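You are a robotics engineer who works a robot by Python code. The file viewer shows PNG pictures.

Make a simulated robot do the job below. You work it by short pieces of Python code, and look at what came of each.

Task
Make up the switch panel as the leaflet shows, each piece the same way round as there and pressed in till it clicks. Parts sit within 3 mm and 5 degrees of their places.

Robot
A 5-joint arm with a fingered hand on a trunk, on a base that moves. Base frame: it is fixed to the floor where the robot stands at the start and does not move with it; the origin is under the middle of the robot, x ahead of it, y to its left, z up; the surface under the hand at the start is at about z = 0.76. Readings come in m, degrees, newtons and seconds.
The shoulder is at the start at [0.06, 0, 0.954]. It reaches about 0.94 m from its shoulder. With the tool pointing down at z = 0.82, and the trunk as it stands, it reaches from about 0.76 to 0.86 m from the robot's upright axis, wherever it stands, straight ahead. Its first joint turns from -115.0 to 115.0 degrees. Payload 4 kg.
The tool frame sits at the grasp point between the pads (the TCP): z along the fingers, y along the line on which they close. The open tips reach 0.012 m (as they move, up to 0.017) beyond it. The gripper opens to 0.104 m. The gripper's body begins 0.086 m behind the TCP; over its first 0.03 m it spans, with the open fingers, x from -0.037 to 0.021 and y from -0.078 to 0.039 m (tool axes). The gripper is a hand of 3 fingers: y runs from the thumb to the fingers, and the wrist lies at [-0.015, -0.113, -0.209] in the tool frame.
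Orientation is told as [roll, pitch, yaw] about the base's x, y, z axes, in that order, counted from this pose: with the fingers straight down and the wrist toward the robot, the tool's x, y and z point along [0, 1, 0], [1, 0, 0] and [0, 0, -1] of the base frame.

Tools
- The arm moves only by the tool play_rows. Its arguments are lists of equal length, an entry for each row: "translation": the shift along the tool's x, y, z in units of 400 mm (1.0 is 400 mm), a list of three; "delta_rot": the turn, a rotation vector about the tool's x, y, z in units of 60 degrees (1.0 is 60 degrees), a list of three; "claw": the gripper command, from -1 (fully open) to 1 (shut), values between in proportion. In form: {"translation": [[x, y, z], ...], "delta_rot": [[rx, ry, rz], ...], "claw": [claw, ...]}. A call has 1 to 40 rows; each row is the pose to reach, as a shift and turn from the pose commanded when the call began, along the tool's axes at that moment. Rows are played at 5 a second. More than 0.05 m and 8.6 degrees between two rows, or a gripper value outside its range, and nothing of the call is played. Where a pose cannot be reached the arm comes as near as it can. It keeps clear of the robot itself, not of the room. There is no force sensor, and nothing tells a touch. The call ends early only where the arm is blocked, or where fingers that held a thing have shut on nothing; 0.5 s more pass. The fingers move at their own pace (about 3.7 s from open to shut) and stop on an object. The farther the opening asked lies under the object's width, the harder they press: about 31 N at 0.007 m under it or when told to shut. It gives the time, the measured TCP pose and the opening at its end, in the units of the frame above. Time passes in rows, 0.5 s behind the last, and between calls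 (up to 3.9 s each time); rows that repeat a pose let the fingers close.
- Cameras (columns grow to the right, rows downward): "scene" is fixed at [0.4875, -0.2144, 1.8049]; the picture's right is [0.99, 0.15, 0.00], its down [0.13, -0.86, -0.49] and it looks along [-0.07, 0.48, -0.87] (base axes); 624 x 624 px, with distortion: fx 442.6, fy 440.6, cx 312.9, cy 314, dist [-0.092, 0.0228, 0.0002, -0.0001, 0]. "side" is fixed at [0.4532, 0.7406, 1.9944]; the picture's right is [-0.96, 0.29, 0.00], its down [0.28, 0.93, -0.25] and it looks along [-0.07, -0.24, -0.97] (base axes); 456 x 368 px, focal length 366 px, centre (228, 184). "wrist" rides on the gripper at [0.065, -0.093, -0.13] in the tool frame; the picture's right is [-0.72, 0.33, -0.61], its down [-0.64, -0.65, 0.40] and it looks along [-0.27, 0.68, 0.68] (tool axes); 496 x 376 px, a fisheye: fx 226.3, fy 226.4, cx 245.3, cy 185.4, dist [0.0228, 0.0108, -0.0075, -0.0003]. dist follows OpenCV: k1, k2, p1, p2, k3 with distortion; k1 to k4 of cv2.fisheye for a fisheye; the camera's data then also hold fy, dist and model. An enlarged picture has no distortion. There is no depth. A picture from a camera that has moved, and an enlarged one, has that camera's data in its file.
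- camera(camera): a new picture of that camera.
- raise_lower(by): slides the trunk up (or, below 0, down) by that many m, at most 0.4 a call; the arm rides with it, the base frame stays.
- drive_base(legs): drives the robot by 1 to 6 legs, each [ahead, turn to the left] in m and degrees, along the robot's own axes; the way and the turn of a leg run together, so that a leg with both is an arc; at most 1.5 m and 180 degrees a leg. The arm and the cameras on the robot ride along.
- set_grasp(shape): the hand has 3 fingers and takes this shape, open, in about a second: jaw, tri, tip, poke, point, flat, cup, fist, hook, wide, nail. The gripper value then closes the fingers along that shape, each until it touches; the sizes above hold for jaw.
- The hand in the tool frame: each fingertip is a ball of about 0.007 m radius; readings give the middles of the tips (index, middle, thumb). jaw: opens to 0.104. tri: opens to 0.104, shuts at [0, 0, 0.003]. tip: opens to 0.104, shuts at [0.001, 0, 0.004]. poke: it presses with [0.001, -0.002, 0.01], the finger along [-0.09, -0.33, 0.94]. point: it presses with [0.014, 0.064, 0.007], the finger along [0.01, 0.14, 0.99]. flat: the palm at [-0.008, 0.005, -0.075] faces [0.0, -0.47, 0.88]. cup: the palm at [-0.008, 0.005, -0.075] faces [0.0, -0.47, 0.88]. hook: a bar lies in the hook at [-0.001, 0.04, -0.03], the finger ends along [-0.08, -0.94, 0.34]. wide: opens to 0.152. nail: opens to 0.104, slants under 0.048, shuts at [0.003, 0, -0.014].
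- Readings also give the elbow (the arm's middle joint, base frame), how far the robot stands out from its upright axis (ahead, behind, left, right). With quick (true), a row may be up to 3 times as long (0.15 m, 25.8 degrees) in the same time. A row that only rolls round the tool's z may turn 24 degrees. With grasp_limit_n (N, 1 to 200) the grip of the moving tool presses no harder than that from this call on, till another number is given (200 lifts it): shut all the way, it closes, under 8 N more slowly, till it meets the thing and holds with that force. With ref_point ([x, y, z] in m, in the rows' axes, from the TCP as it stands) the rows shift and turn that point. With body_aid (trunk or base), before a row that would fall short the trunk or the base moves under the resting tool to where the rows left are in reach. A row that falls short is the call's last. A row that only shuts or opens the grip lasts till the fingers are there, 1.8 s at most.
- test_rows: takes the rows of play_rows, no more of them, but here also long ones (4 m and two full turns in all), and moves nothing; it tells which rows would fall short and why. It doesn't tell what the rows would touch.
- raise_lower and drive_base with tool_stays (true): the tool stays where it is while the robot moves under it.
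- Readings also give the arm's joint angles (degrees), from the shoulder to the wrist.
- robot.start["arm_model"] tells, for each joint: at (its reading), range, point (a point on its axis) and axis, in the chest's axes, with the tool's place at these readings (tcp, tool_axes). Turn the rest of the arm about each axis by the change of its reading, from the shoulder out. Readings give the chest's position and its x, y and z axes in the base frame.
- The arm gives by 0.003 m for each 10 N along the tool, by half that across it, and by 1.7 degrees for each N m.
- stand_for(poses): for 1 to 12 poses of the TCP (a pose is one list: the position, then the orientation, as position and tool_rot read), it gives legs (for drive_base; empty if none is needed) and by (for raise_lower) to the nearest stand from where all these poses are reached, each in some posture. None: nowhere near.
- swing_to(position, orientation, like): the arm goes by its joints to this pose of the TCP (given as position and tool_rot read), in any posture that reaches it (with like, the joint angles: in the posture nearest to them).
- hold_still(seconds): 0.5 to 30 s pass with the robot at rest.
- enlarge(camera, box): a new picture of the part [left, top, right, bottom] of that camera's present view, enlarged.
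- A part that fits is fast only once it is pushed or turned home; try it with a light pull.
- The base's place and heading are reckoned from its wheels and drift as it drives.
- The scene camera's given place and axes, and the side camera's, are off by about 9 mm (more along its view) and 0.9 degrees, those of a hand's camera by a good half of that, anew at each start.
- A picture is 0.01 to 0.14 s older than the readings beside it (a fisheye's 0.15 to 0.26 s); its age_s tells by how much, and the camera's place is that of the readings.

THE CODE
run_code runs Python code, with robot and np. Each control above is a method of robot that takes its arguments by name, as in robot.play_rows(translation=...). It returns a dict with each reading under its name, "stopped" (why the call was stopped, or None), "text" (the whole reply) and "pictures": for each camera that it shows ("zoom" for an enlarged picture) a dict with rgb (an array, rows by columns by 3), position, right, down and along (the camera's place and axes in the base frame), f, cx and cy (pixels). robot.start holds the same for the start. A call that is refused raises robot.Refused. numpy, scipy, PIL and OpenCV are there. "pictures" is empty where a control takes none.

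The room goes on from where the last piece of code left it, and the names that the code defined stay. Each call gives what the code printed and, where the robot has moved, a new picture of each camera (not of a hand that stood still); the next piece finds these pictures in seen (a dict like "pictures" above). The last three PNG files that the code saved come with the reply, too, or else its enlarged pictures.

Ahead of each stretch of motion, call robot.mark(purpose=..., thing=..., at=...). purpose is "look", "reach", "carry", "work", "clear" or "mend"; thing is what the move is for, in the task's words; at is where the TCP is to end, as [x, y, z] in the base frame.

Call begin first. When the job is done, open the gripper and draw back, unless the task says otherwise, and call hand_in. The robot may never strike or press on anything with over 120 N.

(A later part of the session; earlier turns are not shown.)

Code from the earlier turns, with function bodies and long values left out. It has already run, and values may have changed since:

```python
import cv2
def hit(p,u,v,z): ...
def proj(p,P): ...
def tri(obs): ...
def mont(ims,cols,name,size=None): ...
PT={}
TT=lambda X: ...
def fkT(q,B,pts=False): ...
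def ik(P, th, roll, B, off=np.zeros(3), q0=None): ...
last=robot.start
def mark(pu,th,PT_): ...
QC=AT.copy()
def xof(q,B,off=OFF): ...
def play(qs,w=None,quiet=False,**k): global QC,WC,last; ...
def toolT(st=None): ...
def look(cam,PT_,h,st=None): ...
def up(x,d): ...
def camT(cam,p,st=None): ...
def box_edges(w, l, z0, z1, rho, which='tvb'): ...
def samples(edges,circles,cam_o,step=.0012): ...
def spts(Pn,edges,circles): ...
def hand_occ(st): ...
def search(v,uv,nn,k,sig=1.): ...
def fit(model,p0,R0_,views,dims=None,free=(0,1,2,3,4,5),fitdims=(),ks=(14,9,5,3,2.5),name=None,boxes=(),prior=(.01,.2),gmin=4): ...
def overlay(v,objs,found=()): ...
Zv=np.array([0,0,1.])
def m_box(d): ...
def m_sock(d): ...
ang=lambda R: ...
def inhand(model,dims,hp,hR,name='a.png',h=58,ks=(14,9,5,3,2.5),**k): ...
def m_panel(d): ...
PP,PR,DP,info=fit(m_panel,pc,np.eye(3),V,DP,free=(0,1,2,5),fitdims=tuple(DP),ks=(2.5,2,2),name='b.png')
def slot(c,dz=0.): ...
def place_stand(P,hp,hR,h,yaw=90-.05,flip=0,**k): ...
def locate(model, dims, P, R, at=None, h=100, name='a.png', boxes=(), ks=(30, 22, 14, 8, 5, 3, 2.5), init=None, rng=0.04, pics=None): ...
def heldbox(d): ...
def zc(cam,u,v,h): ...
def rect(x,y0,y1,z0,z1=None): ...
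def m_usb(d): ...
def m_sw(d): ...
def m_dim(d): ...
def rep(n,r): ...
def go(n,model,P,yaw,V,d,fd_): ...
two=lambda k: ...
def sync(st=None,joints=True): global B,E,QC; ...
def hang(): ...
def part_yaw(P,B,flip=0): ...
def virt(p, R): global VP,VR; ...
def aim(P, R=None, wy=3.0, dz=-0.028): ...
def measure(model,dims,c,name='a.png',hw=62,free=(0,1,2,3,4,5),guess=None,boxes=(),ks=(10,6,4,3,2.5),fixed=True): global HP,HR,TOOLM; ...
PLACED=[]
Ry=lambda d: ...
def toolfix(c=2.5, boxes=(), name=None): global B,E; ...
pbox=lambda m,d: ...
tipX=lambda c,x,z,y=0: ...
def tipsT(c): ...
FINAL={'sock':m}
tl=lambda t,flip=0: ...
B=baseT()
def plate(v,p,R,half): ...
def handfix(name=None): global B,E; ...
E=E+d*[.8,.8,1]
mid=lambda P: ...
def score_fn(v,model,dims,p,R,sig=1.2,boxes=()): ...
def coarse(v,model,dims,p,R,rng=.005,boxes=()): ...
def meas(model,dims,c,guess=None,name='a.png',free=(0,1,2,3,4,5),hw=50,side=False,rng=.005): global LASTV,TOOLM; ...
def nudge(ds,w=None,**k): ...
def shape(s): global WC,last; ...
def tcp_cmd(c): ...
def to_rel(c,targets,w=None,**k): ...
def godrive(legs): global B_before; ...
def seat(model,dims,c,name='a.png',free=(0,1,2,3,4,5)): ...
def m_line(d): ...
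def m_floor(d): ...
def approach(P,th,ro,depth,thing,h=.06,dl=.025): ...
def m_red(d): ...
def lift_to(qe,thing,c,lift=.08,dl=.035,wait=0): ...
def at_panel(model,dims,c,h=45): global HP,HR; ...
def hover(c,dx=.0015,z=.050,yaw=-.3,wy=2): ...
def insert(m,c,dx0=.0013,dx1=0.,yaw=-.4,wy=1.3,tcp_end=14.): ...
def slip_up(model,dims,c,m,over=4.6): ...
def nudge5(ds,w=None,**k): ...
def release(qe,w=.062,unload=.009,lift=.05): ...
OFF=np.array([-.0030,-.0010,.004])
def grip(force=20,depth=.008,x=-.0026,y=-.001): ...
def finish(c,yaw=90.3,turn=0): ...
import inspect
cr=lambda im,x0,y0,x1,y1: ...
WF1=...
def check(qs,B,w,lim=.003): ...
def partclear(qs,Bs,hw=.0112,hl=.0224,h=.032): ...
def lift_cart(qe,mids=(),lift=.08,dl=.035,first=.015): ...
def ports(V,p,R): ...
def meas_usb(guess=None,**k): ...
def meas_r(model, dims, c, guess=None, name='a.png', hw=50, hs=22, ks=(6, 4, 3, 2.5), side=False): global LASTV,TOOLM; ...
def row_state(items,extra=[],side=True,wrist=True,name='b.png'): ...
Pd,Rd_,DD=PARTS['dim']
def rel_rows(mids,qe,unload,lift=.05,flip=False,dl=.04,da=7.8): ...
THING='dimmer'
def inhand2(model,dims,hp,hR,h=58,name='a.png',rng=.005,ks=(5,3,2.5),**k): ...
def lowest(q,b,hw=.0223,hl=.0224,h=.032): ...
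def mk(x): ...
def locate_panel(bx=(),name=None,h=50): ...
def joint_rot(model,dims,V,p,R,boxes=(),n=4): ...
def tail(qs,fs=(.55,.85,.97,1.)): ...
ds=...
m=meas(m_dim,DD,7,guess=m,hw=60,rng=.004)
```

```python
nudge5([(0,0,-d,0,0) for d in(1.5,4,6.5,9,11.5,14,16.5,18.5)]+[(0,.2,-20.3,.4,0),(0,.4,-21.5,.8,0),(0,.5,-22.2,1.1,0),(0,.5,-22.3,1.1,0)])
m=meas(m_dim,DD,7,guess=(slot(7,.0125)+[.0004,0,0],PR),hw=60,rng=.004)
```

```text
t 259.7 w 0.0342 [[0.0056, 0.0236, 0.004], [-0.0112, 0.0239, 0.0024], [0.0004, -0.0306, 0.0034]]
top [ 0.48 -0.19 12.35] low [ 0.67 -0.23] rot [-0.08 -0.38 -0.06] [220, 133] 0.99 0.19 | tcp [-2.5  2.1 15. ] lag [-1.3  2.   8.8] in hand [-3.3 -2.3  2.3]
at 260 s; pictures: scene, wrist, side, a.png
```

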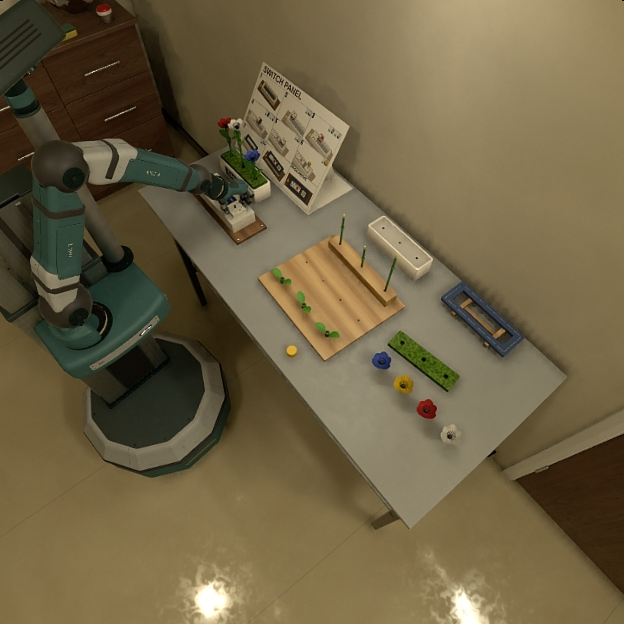

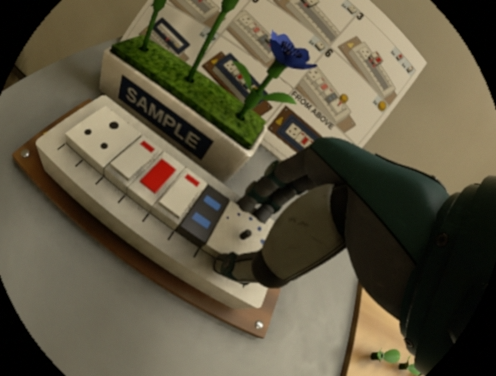

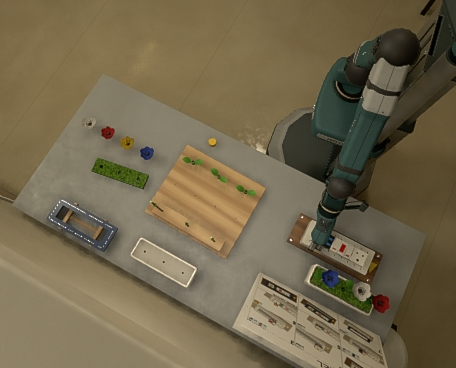

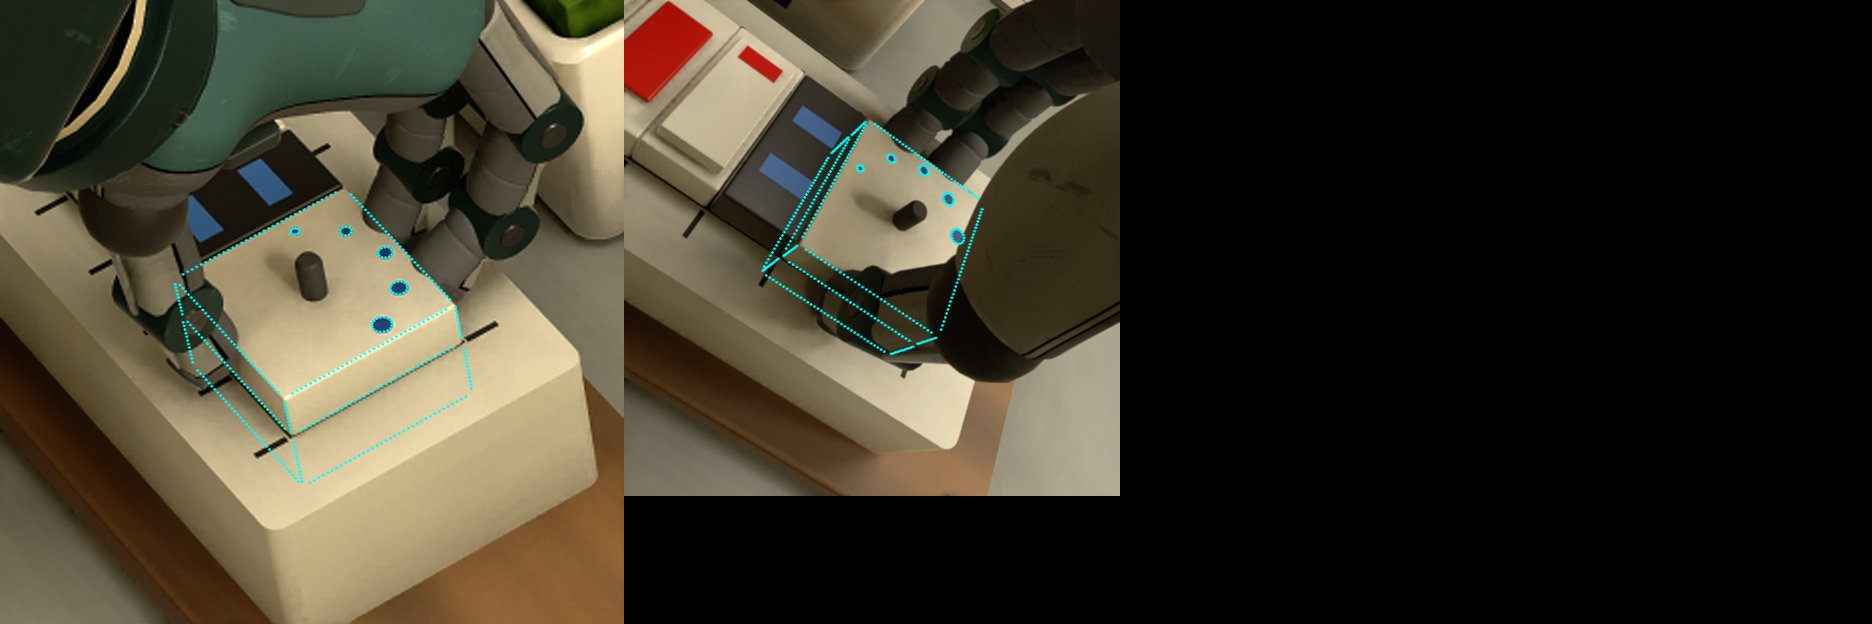

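```python
nudge([(0,0,3),(0,0,7),(0,0,10),(0,0,11.6),(0,0,11.8)])
m=meas(m_dim,DD,7,guess=m,hw=60,rng=.003)
Pk=TT(PT['knobT']);print(Pk)
VK=[camT(cm,look(cm,Pk-[0,0,.006],h)) for cm,h in(('scene',12),('side',10))]
mont([v['rgb'] for v in VK]+[WF1[4]['rgb']],3,'b.png');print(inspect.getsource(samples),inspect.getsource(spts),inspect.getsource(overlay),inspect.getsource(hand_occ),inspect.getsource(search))
```

```text
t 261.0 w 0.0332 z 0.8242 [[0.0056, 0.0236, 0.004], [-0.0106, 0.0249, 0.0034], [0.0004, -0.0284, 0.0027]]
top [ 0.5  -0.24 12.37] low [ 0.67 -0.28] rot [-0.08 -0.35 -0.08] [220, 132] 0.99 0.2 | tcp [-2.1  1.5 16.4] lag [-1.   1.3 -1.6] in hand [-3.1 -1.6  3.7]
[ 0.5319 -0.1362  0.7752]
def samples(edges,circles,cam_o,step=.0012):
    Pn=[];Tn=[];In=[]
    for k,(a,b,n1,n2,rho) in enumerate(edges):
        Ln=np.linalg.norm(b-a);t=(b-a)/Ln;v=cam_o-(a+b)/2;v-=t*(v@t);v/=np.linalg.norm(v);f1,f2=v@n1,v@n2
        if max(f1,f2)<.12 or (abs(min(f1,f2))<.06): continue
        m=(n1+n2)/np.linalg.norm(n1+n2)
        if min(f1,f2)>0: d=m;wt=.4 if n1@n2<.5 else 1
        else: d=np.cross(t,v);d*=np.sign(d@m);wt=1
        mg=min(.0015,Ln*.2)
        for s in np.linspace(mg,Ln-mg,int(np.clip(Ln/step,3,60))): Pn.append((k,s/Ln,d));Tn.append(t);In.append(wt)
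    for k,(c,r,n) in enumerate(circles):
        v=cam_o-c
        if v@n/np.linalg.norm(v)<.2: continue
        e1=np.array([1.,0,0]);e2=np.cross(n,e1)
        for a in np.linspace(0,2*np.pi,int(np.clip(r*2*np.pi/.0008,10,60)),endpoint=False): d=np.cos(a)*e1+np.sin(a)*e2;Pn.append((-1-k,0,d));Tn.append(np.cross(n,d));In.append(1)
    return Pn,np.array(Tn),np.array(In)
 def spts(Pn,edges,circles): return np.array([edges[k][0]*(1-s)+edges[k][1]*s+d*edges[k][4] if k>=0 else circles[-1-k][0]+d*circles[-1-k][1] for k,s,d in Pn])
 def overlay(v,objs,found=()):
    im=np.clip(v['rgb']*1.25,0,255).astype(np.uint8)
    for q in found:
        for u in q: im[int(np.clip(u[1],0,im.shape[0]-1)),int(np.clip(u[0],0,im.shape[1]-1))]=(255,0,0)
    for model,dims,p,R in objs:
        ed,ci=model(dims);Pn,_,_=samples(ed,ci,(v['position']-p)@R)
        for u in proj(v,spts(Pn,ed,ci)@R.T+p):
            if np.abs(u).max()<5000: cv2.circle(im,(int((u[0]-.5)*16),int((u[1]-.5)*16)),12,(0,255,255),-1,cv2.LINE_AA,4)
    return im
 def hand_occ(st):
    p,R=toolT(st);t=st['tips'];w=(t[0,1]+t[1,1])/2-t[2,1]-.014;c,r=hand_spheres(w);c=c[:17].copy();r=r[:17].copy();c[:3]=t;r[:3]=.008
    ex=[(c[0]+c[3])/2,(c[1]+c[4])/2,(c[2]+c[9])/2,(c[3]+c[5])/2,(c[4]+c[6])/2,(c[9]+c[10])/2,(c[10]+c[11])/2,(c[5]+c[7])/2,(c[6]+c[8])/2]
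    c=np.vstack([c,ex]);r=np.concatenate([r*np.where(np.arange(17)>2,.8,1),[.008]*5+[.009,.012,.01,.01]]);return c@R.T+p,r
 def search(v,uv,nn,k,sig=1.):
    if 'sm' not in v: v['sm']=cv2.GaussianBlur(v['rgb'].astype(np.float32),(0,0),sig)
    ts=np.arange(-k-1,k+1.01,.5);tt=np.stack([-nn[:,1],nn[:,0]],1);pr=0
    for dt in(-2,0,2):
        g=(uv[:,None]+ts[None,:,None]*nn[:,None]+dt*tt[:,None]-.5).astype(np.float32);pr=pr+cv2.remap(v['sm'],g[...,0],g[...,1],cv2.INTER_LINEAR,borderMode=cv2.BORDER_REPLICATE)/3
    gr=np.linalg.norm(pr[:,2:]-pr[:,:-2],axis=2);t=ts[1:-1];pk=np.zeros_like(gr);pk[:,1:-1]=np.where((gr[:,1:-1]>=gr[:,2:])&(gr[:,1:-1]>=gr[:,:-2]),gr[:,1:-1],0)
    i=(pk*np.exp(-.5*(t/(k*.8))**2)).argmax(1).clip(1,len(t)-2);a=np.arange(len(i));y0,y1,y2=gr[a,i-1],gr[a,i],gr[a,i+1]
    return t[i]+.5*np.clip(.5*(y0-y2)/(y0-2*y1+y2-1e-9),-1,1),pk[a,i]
at 261 s; pictures: scene, wrist, side, a.png, b.png
```

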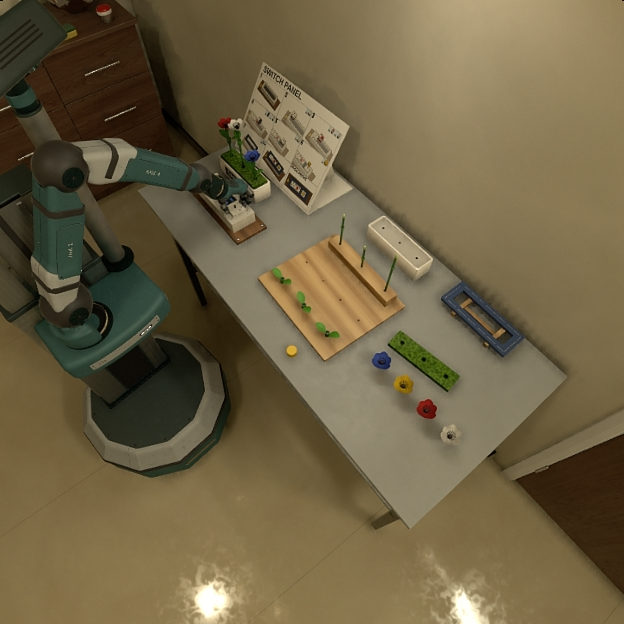

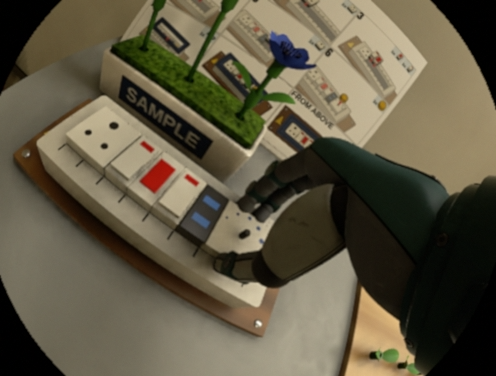

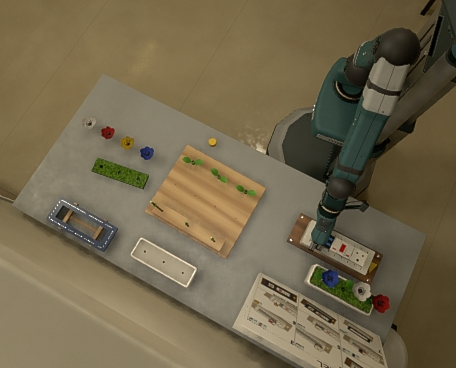

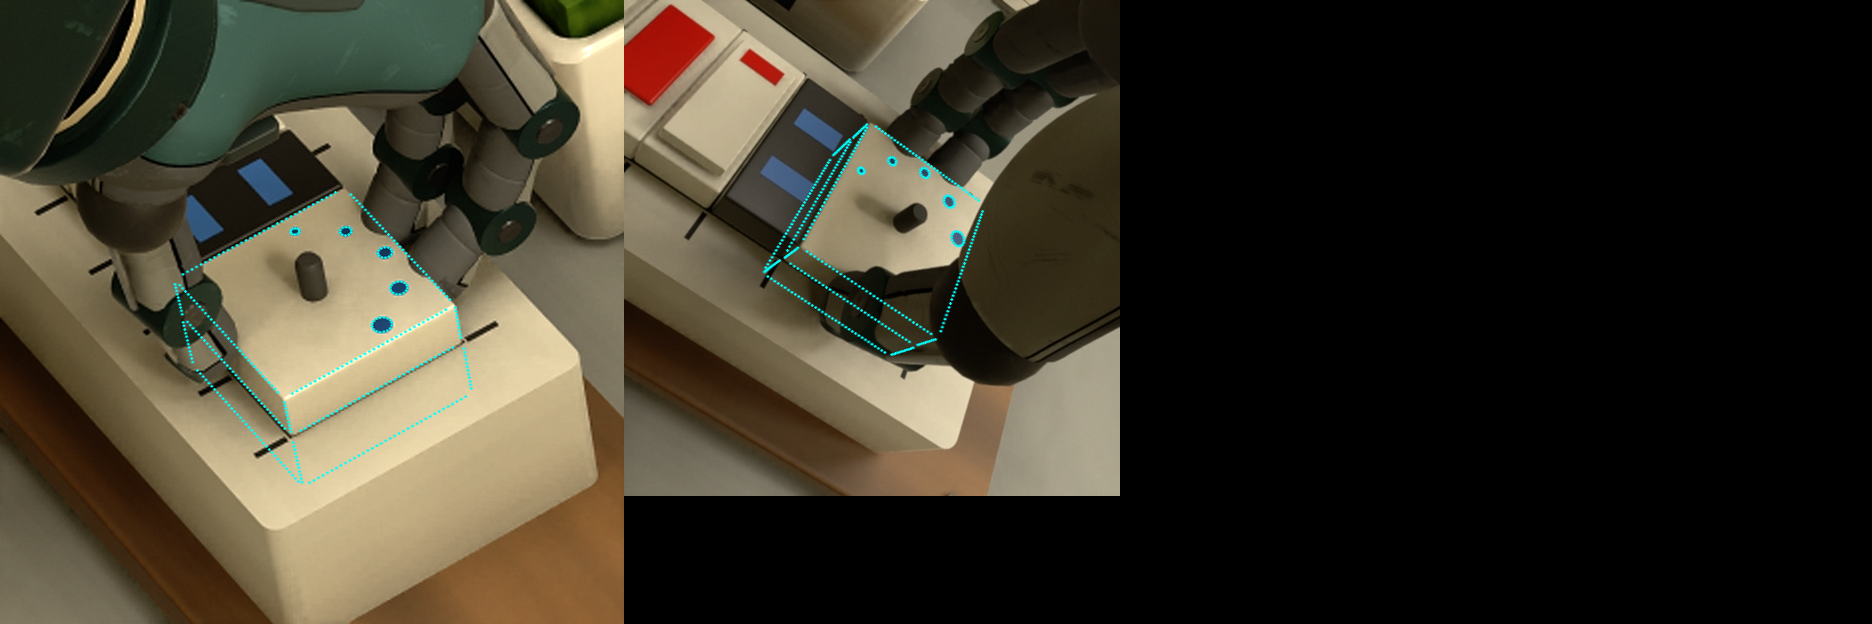

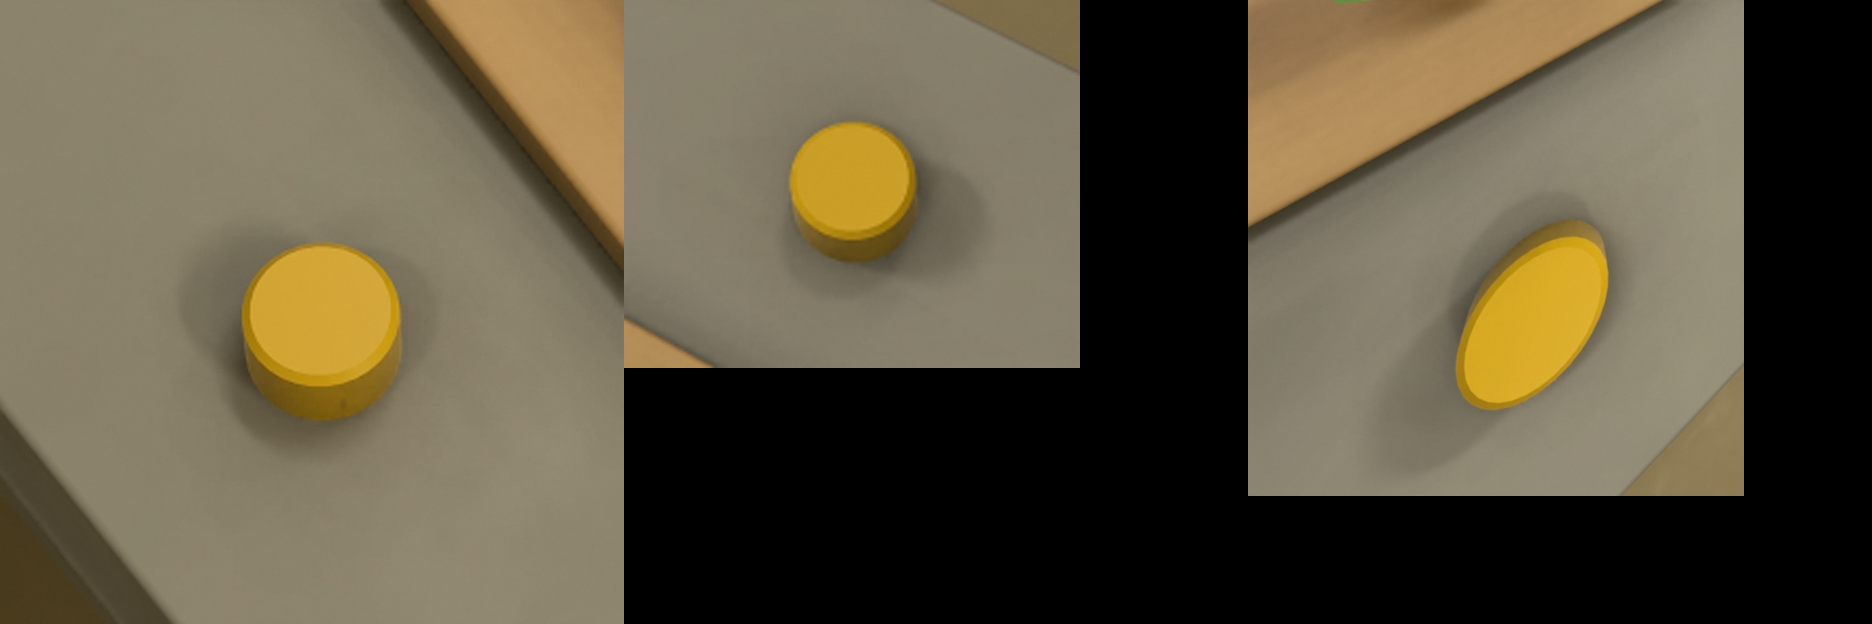

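```python
def ring(r,z,nz,n=32):
    a=np.arange(n+1)*2*np.pi/n;P=np.stack([np.cos(a),np.sin(a),0*a],1);k=1/np.cos(np.pi/n)**.7
    return [(P[i]*r*k+[0,0,z],P[i+1]*r*k+[0,0,z],(P[i]+P[i+1])/np.linalg.norm(P[i]+P[i+1]),np.array([0,0,nz*1.]),0) for i in range(n)]
def m_knob(d): return ring(d['r'],-d['h'],-1)+box_edges(2*d['r']+1e-7,2*d['r']+1e-7,-d['h'],-d['c'],d['r'],'v'),[(np.zeros(3),d['r1'],Zv),(np.array([0,0,-d['c']]),d['r'],Zv)]
DK=dict(r=.0138,r1=.0123,c=.0015,h=.016,w=.0276,l=.0276)
Pk,_,DK,i=fit(m_knob,Pk,np.eye(3),VK,DK,free=(0,1,2),fitdims=('r','r1','c','h'),ks=(7,4,3,2.5),name='a.png');print(Pk,DK,i)
def m_shaft(d): return ring(d['r'],0,-1,16)+box_edges(2*d['r']+1e-7,2*d['r']+1e-7,0,d['h']-d['c'],d['r'],'v')+[e for e in ring(d['r1'],d['h'],1,16)],[]
Psh,_,DSH,i=fit(m_shaft,m[0],m[1],LASTV,dict(r=.0029,r1=.0025,c=.001,h=.011),free=(0,1),fitdims=('r','r1','h'),ks=(9,6,4,3,2.5),name='b.png');print((Psh-slot(7))*1e3,DSH,i)
MDIM=m
```

```text
[ 0.532  -0.1363  0.7751] {'r': np.float64(0.013949705300074416), 'r1': np.float64(0.012450106581415555), 'c': np.float64(0.0015352761166793057), 'h': np.float64(0.01599954983709699), 'w': 0.0276, 'l': 0.0276} {'n': [183, 170], 'inl': 0.98, 'med': 0.1, 'sd': [0.02, 0.01, 0.06, 0.01, 0.02, 0.07, 0.1]}
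[ 0.5484 -0.2137 12.3715] {'r': np.float64(0.002980195471757267), 'r1': np.float64(0.0028167368329311123), 'c': 0.001, 'h': np.float64(0.008787759332959182)} {'n': [66, 63], 'inl': 1.0, 'med': 0.23, 'sd': [0.04, 0.03, 0.03, 0.07, 0.12]}
at 261 s; pictures: a.png, b.png
```

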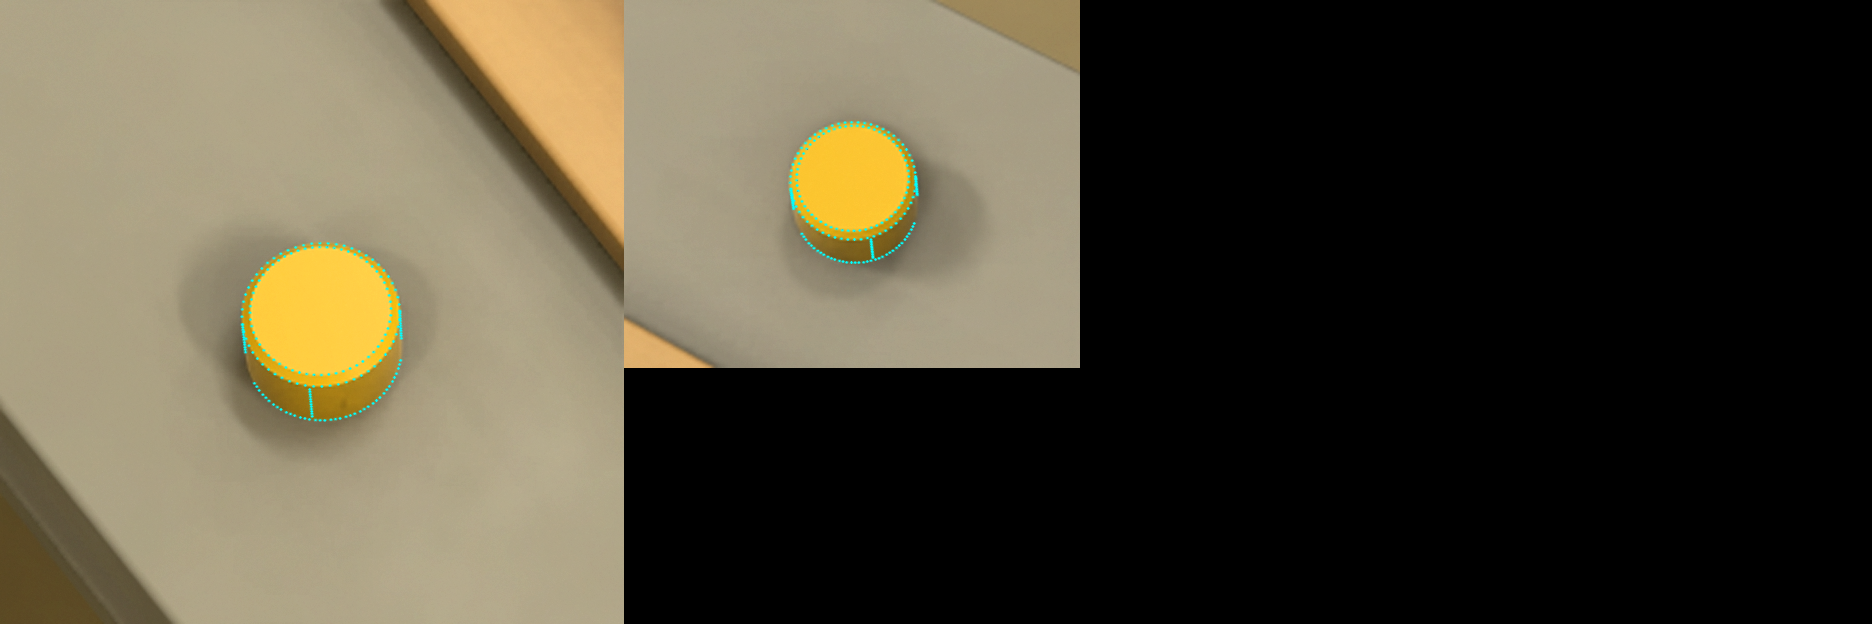

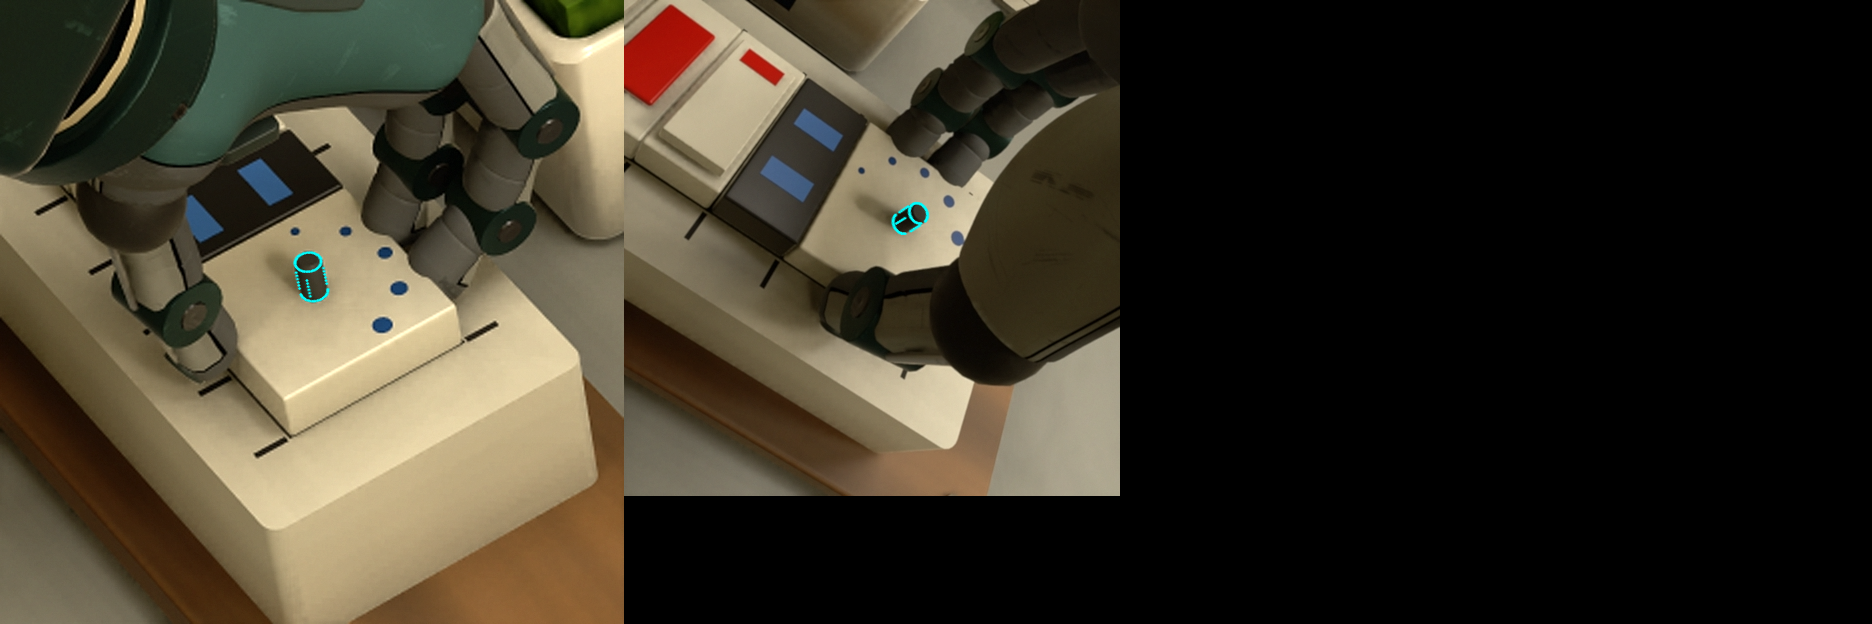

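```python
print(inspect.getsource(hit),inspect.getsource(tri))
VB=[camT(cm,look(cm,np.array([.52,-.09,.78]),h)) for cm,h in(('scene',45),('side',30))]
ims=[]
for v in VB:
    im=v['rgb'].copy()
    for y in(-.11,-.10,-.09,-.08,-.07):
        uv=proj(v,np.array([[x,y,.771] for x in np.linspace(.48,.6,13)]))
        for a in uv: cv2.circle(im,tuple(int(b) for b in a),1,(0,0,255),-1)
        cv2.putText(im,str(y),tuple(int(b) for b in uv[-1]),0,.4,(255,255,255))
    ims.append(im)
mont(ims,2,'a.png')
```

```text
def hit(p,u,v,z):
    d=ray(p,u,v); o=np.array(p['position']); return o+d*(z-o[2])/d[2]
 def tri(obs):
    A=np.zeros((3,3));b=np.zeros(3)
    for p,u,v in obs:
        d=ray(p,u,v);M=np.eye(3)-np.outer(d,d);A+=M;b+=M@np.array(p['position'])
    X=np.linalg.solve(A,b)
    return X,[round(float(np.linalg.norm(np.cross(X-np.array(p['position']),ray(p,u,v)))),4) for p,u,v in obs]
at 261 s; pictures: a.png
```

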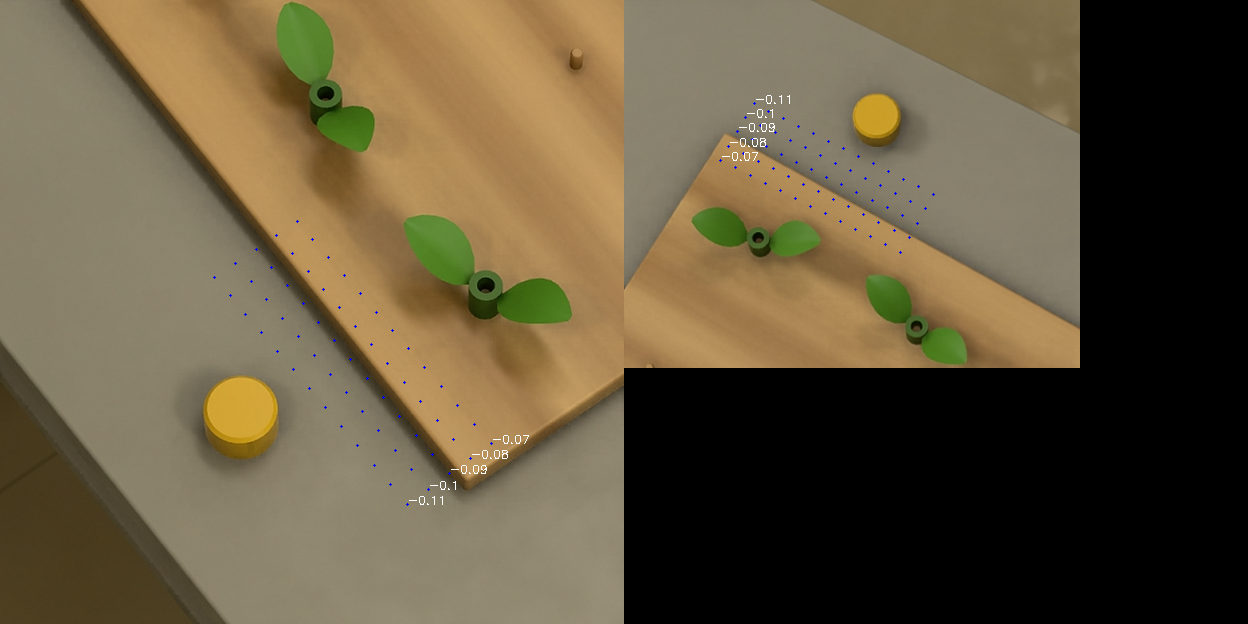

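```python
PLACED.append((slot(7,.012),PR,[-.022,-.0224,-.03],[.0228,.0224,0]));FINAL['dim']=m
Ecur=toolT()[0]-fkT(QC,B)[0];print(E,Ecur);E=np.array([-.001,.0013,0.])
qe=ik(Pk+[0,0,.02]-E,143,0,B,OFF,QC)
qs=tail(rel_rows([np.array([.2,-.1,.9,143,6]),np.array([.5,-.14,.9,143,0]),up(xof(qe,B,OFF),.05)],qe,-.0013,lift=.06,dl=.04))
ws=[.058 if i<7 else max(.042,.058-.004*(i-6)) for i in range(len(qs))]
check(qs,B,.058);print(np.array([fkT(q,B)[0] for q in qs]).round(3))
mark('clear','dimmer',slot(7,.07));THING='knob'
mark('reach',THING,Pk);play(qs,ws,quiet=True)
p_,R_=toolT();hp_r=R_.T@(Pk-p_);print((hp_r*1e3).round(1));HP,HR=inhand2(m_knob,DK,hp_r,R_.T,h=40,free=(0,1,2))
```

```text
[ 0.0001  0.0013 -0.0004] [ 0.0005  0.0011 -0.0027]
24 rows; clearance {'flowers': 0.035, 'planter': 0.032} joint margin [ 18.  18.  18. 101. 159.]
[[ 0.062  0.002  0.826]
 [ 0.062  0.002  0.826]
 [ 0.062  0.002  0.826]
 [ 0.062  0.002  0.835]
 [ 0.065  0.     0.853]
 [ 0.085 -0.012  0.868]
 [ 0.117 -0.028  0.877]
 [ 0.151 -0.042  0.883]
 [ 0.186 -0.056  0.887]
 [ 0.221 -0.068  0.889]
 [ 0.257 -0.079  0.889]
 [ 0.293 -0.089  0.889]
 [ 0.329 -0.099  0.887]
 [ 0.365 -0.107  0.884]
 [ 0.401 -0.115  0.88 ]
 [ 0.437 -0.122  0.873]
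 [ 0.473 -0.128  0.862]
 [ 0.506 -0.133  0.846]
 [ 0.525 -0.135  0.826]
 [ 0.531 -0.135  0.808]
 [ 0.531 -0.135  0.803]
 [ 0.531 -0.135  0.801]
 [ 0.532 -0.135  0.799]
 [ 0.532 -0.135  0.799]]
[-3.7 -2.5 23.7]
in hand [-5.  -2.1 25. ] part rot [0. 0. 0.] {'n': [131], 'inl': 0.87, 'med': 0.23, 'sd': [0.19, 0.06, 0.3]}
at 266 s; pictures: scene, wrist, side, a.png
```

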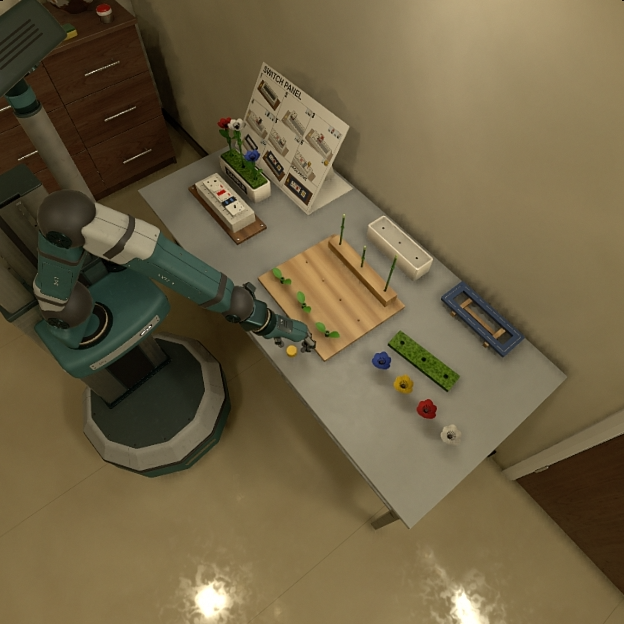

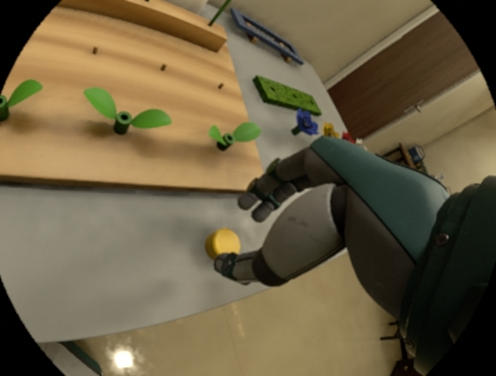

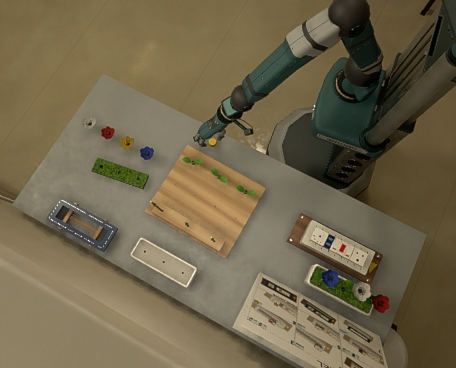

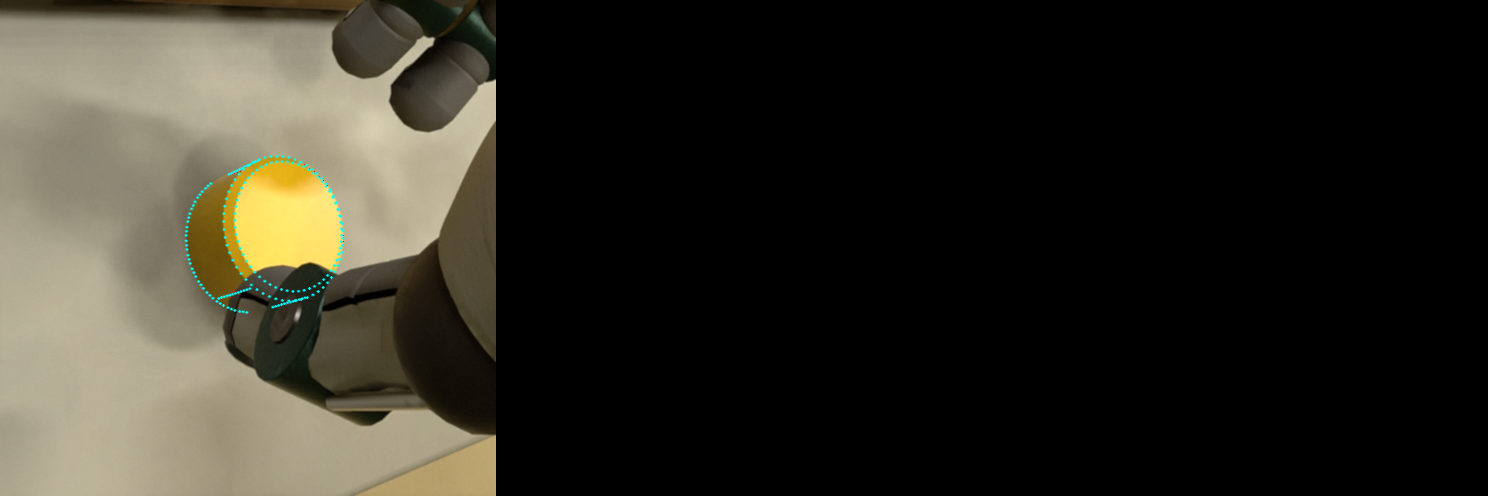

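```python
d=fkT(QC,B)[1]@np.array([-2.5,-2.4,26.7])
ds=[(d[0]*a,d[1]*a,d[2]*b) for a,b in((.4,.12),(.8,.35),(1,.6),(1,.8),(1,.92),(1,.98),(1,1))]
nudge(ds)
p_,R_=toolT();hp_r=R_.T@(Pk-p_);print((hp_r*1e3).round(1));HP,HR=inhand2(m_knob,DK,hp_r,R_.T,h=40,free=(0,1,2))
mont([look('scene',Pk,14)['rgb']],1,'b.png')
```

```text
t 267.7 w 0.0405 z 0.7732 [[0.0059, 0.0275, 0.003], [-0.0116, 0.0285, 0.004], [-0.0008, -0.0293, 0.0029]]
[-1.7  0.2 -1.9]
in hand [-2.   0.9 -2.4] part rot [0. 0. 0.] {'n': [156], 'inl': 0.97, 'med': 0.31, 'sd': [0.14, 0.04, 0.17]}
at 268 s; pictures: scene, wrist, side, a.png, b.png
```

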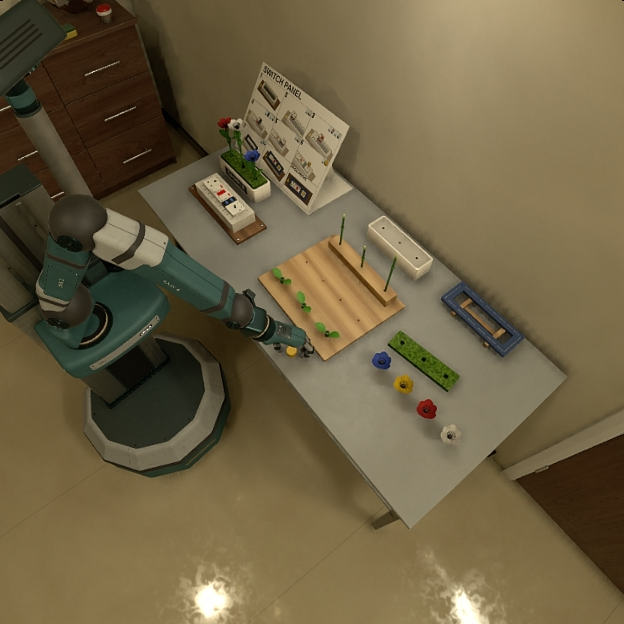

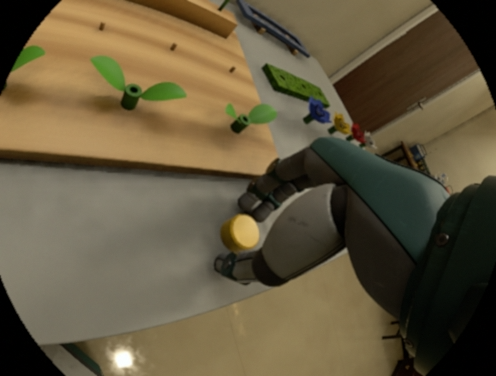

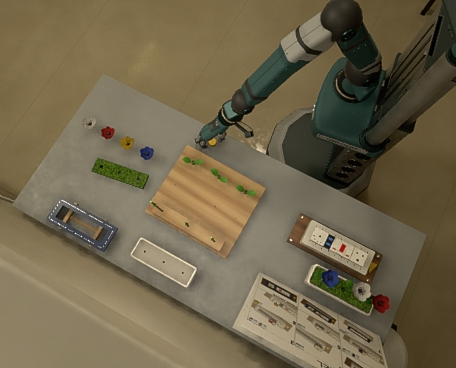

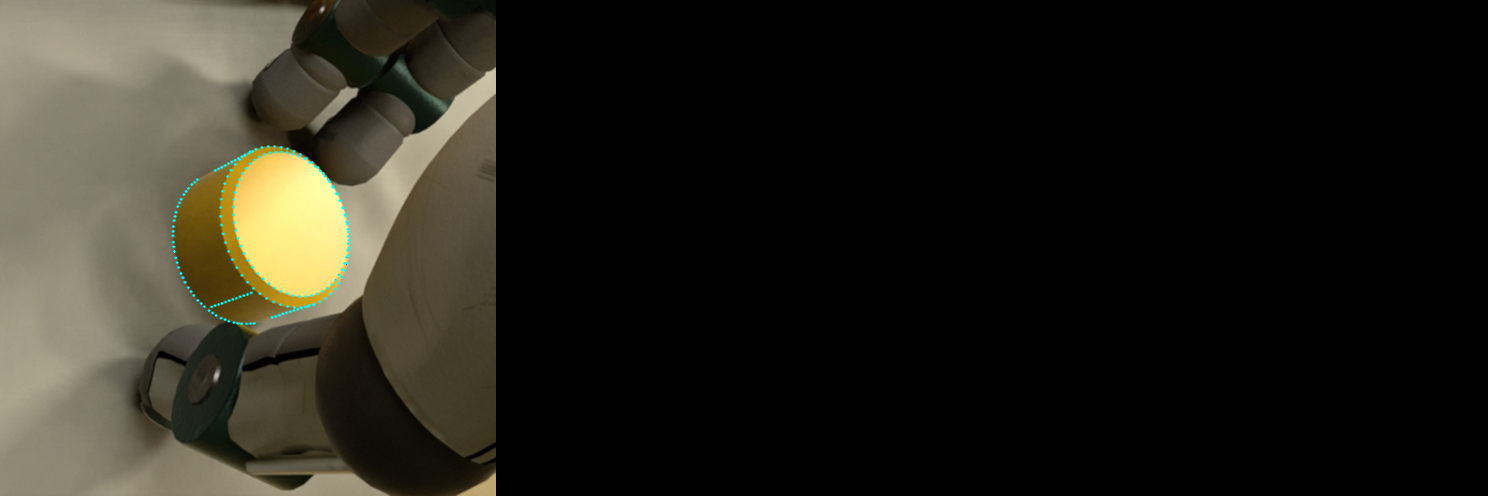

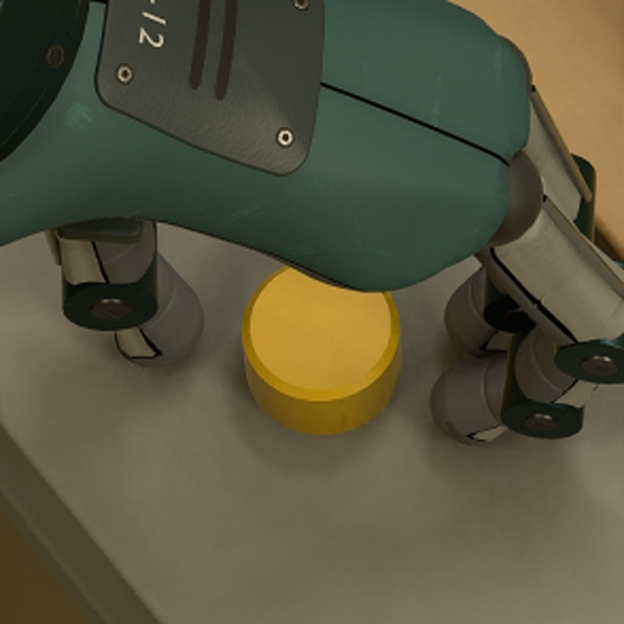

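```python
play([QC],0,quiet=True,grasp_limit_n=14);print(last['gripper_width'],last['fingertips'],last['position'])
HP,HR=inhand2(m_knob,DK,HP,HR,h=40,free=(0,1,2,3,4))
mont([look('scene',Pk,14)['rgb']],1,'b.png')
FINAL['dim']=seat(m_dim,DD,7,name=None)
```

```text
0.0197 [[0.0055, 0.0159, 0.0038], [-0.0107, 0.0167, 0.0044], [-0.0003, -0.0186, 0.0032]] [0.3582, 0.3157, 0.7731]
in hand [-3.6  0.9 -2.9] part rot [-0.36 -0.39  0.  ] {'n': [83], 'inl': 0.99, 'med': 0.13, 'sd': [0.27, 0.09, 0.33, 6.73, 3.62]}
seat 7 [ 0.68 -0.21 12.29] [0.02 0.07 0.1 ] 0.99 0.3
at 269 s; pictures: scene, wrist, side, a.png, b.png
```

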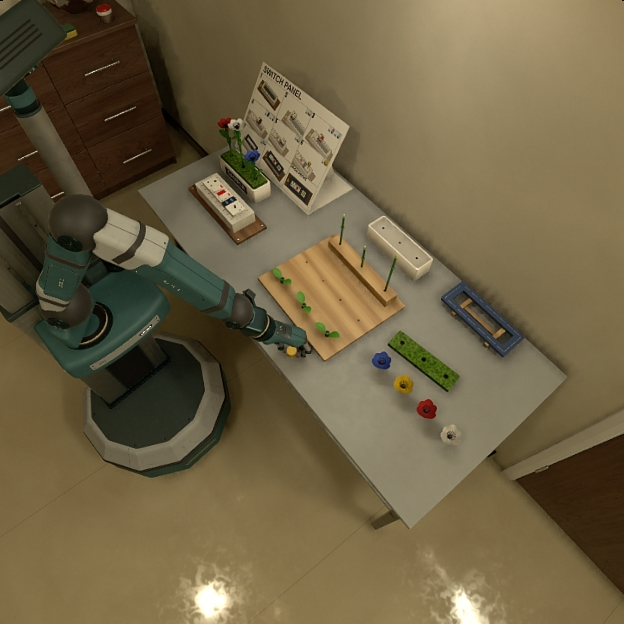

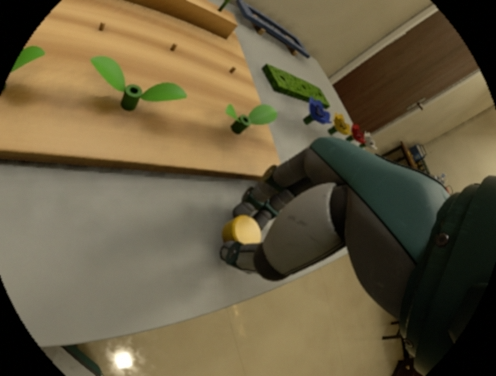

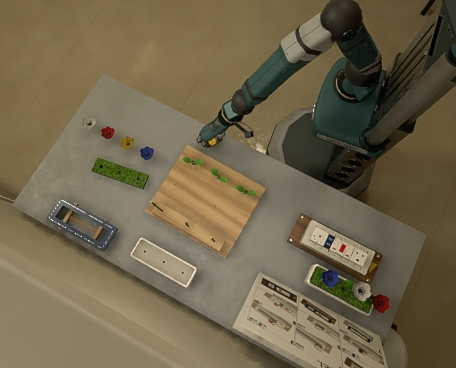

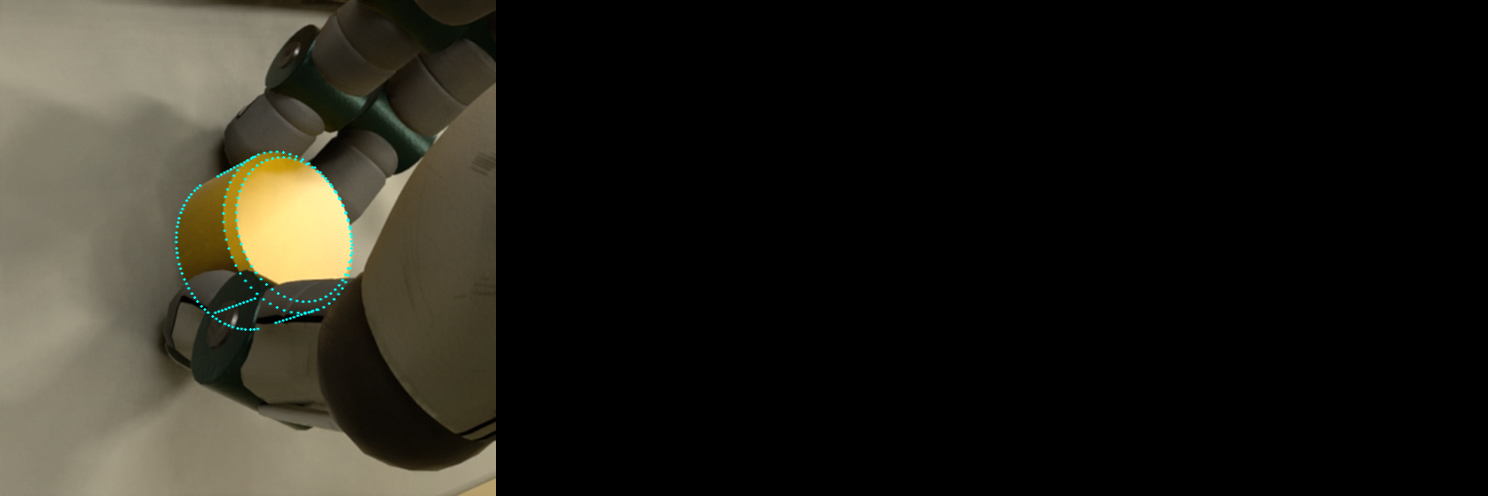

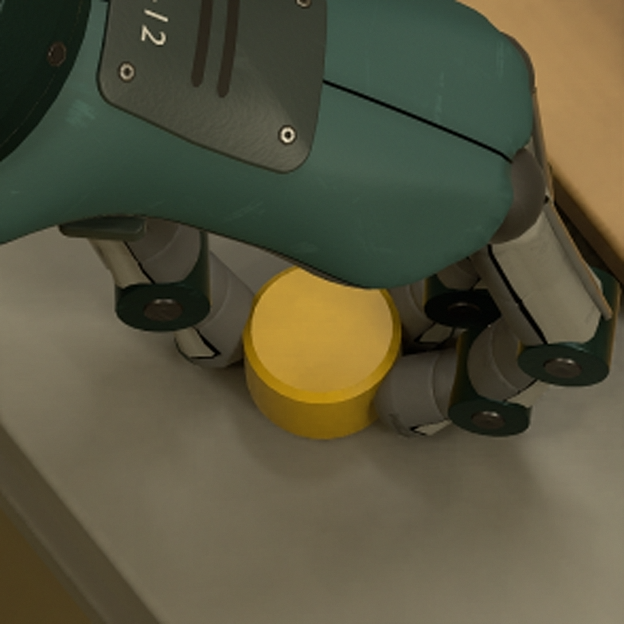

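```python
SH=slot(7,.0123)+np.array([.0006,-.0002,0])
qe=ik(SH+[0,0,.031]-np.array([-.001,.0013,0.0003]),143,0,B,HP,QC);xe=xof(qe,B,OFF);x0=xof(QC,B,OFF)
qs=tail(lift_cart(qe,[np.array([.45,-.11,.9,143,0]),np.array([.15,-.03,.89,143,0]),up(xe,.035)],lift=.09,dl=.035))
check(qs,B,.025);print(qe,np.array([fkT(q,B)[0] for q in qs]).round(3)[::2])
mark('carry',THING,SH+[0,0,.014]);play(qs,quiet=True)
HP,HR=inhand2(m_knob,DK,HP,HR,h=40,free=(0,1,2,3,4),name='b.png')
def meas_k(guess=None,**k):
    p,R=meas(m_knob,DK,7,guess=guess,free=(0,1,2,3,4),hw=42,**k);print('knob bottom rel shaft foot',((p+R@[0,0,-.016]-SH)*1e3).round(2),'axis',(R[:,2]*57.3).round(2)[:2]);return p,R
m=meas_k()
```

```text
22 rows; clearance {} joint margin [ 17.  22.  22. 101. 172.]
[-94.83    17.5507   0.     114.225    0.      11.2243   0.    ] [[ 0.532 -0.138  0.781]
 [ 0.521 -0.135  0.822]
 [ 0.466 -0.118  0.859]
 [ 0.401 -0.099  0.876]
 [ 0.335 -0.079  0.884]
 [ 0.268 -0.061  0.887]
 [ 0.201 -0.042  0.886]
 [ 0.134 -0.023  0.881]
 [ 0.077 -0.006  0.867]
 [ 0.063 -0.002  0.853]
 [ 0.062 -0.002  0.849]]
in hand [-3.5  0.9 -2.3] part rot [-1.92 -0.57 54.71] {'n': [71], 'inl': 0.94, 'med': 0.1, 'sd': [0.12, 0.32, 0.4, 5.79, 4.4]}
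top [ 0.37 -0.08 42.52] low [ 1.18 -0.44] rot [-1.79 -0.35 54.76] [114, 73] 0.94 0.22 | tcp [-3.  -1.6 40.4] lag [-1.3  1.4  0.3] in hand [-3.6  0.8 -2.2]
knob bottom rel shaft foot [ 0.23 -0.09 14.23] axis [-1.66  0.75]
at 274 s; pictures: scene, wrist, side, b.png, a.png
```

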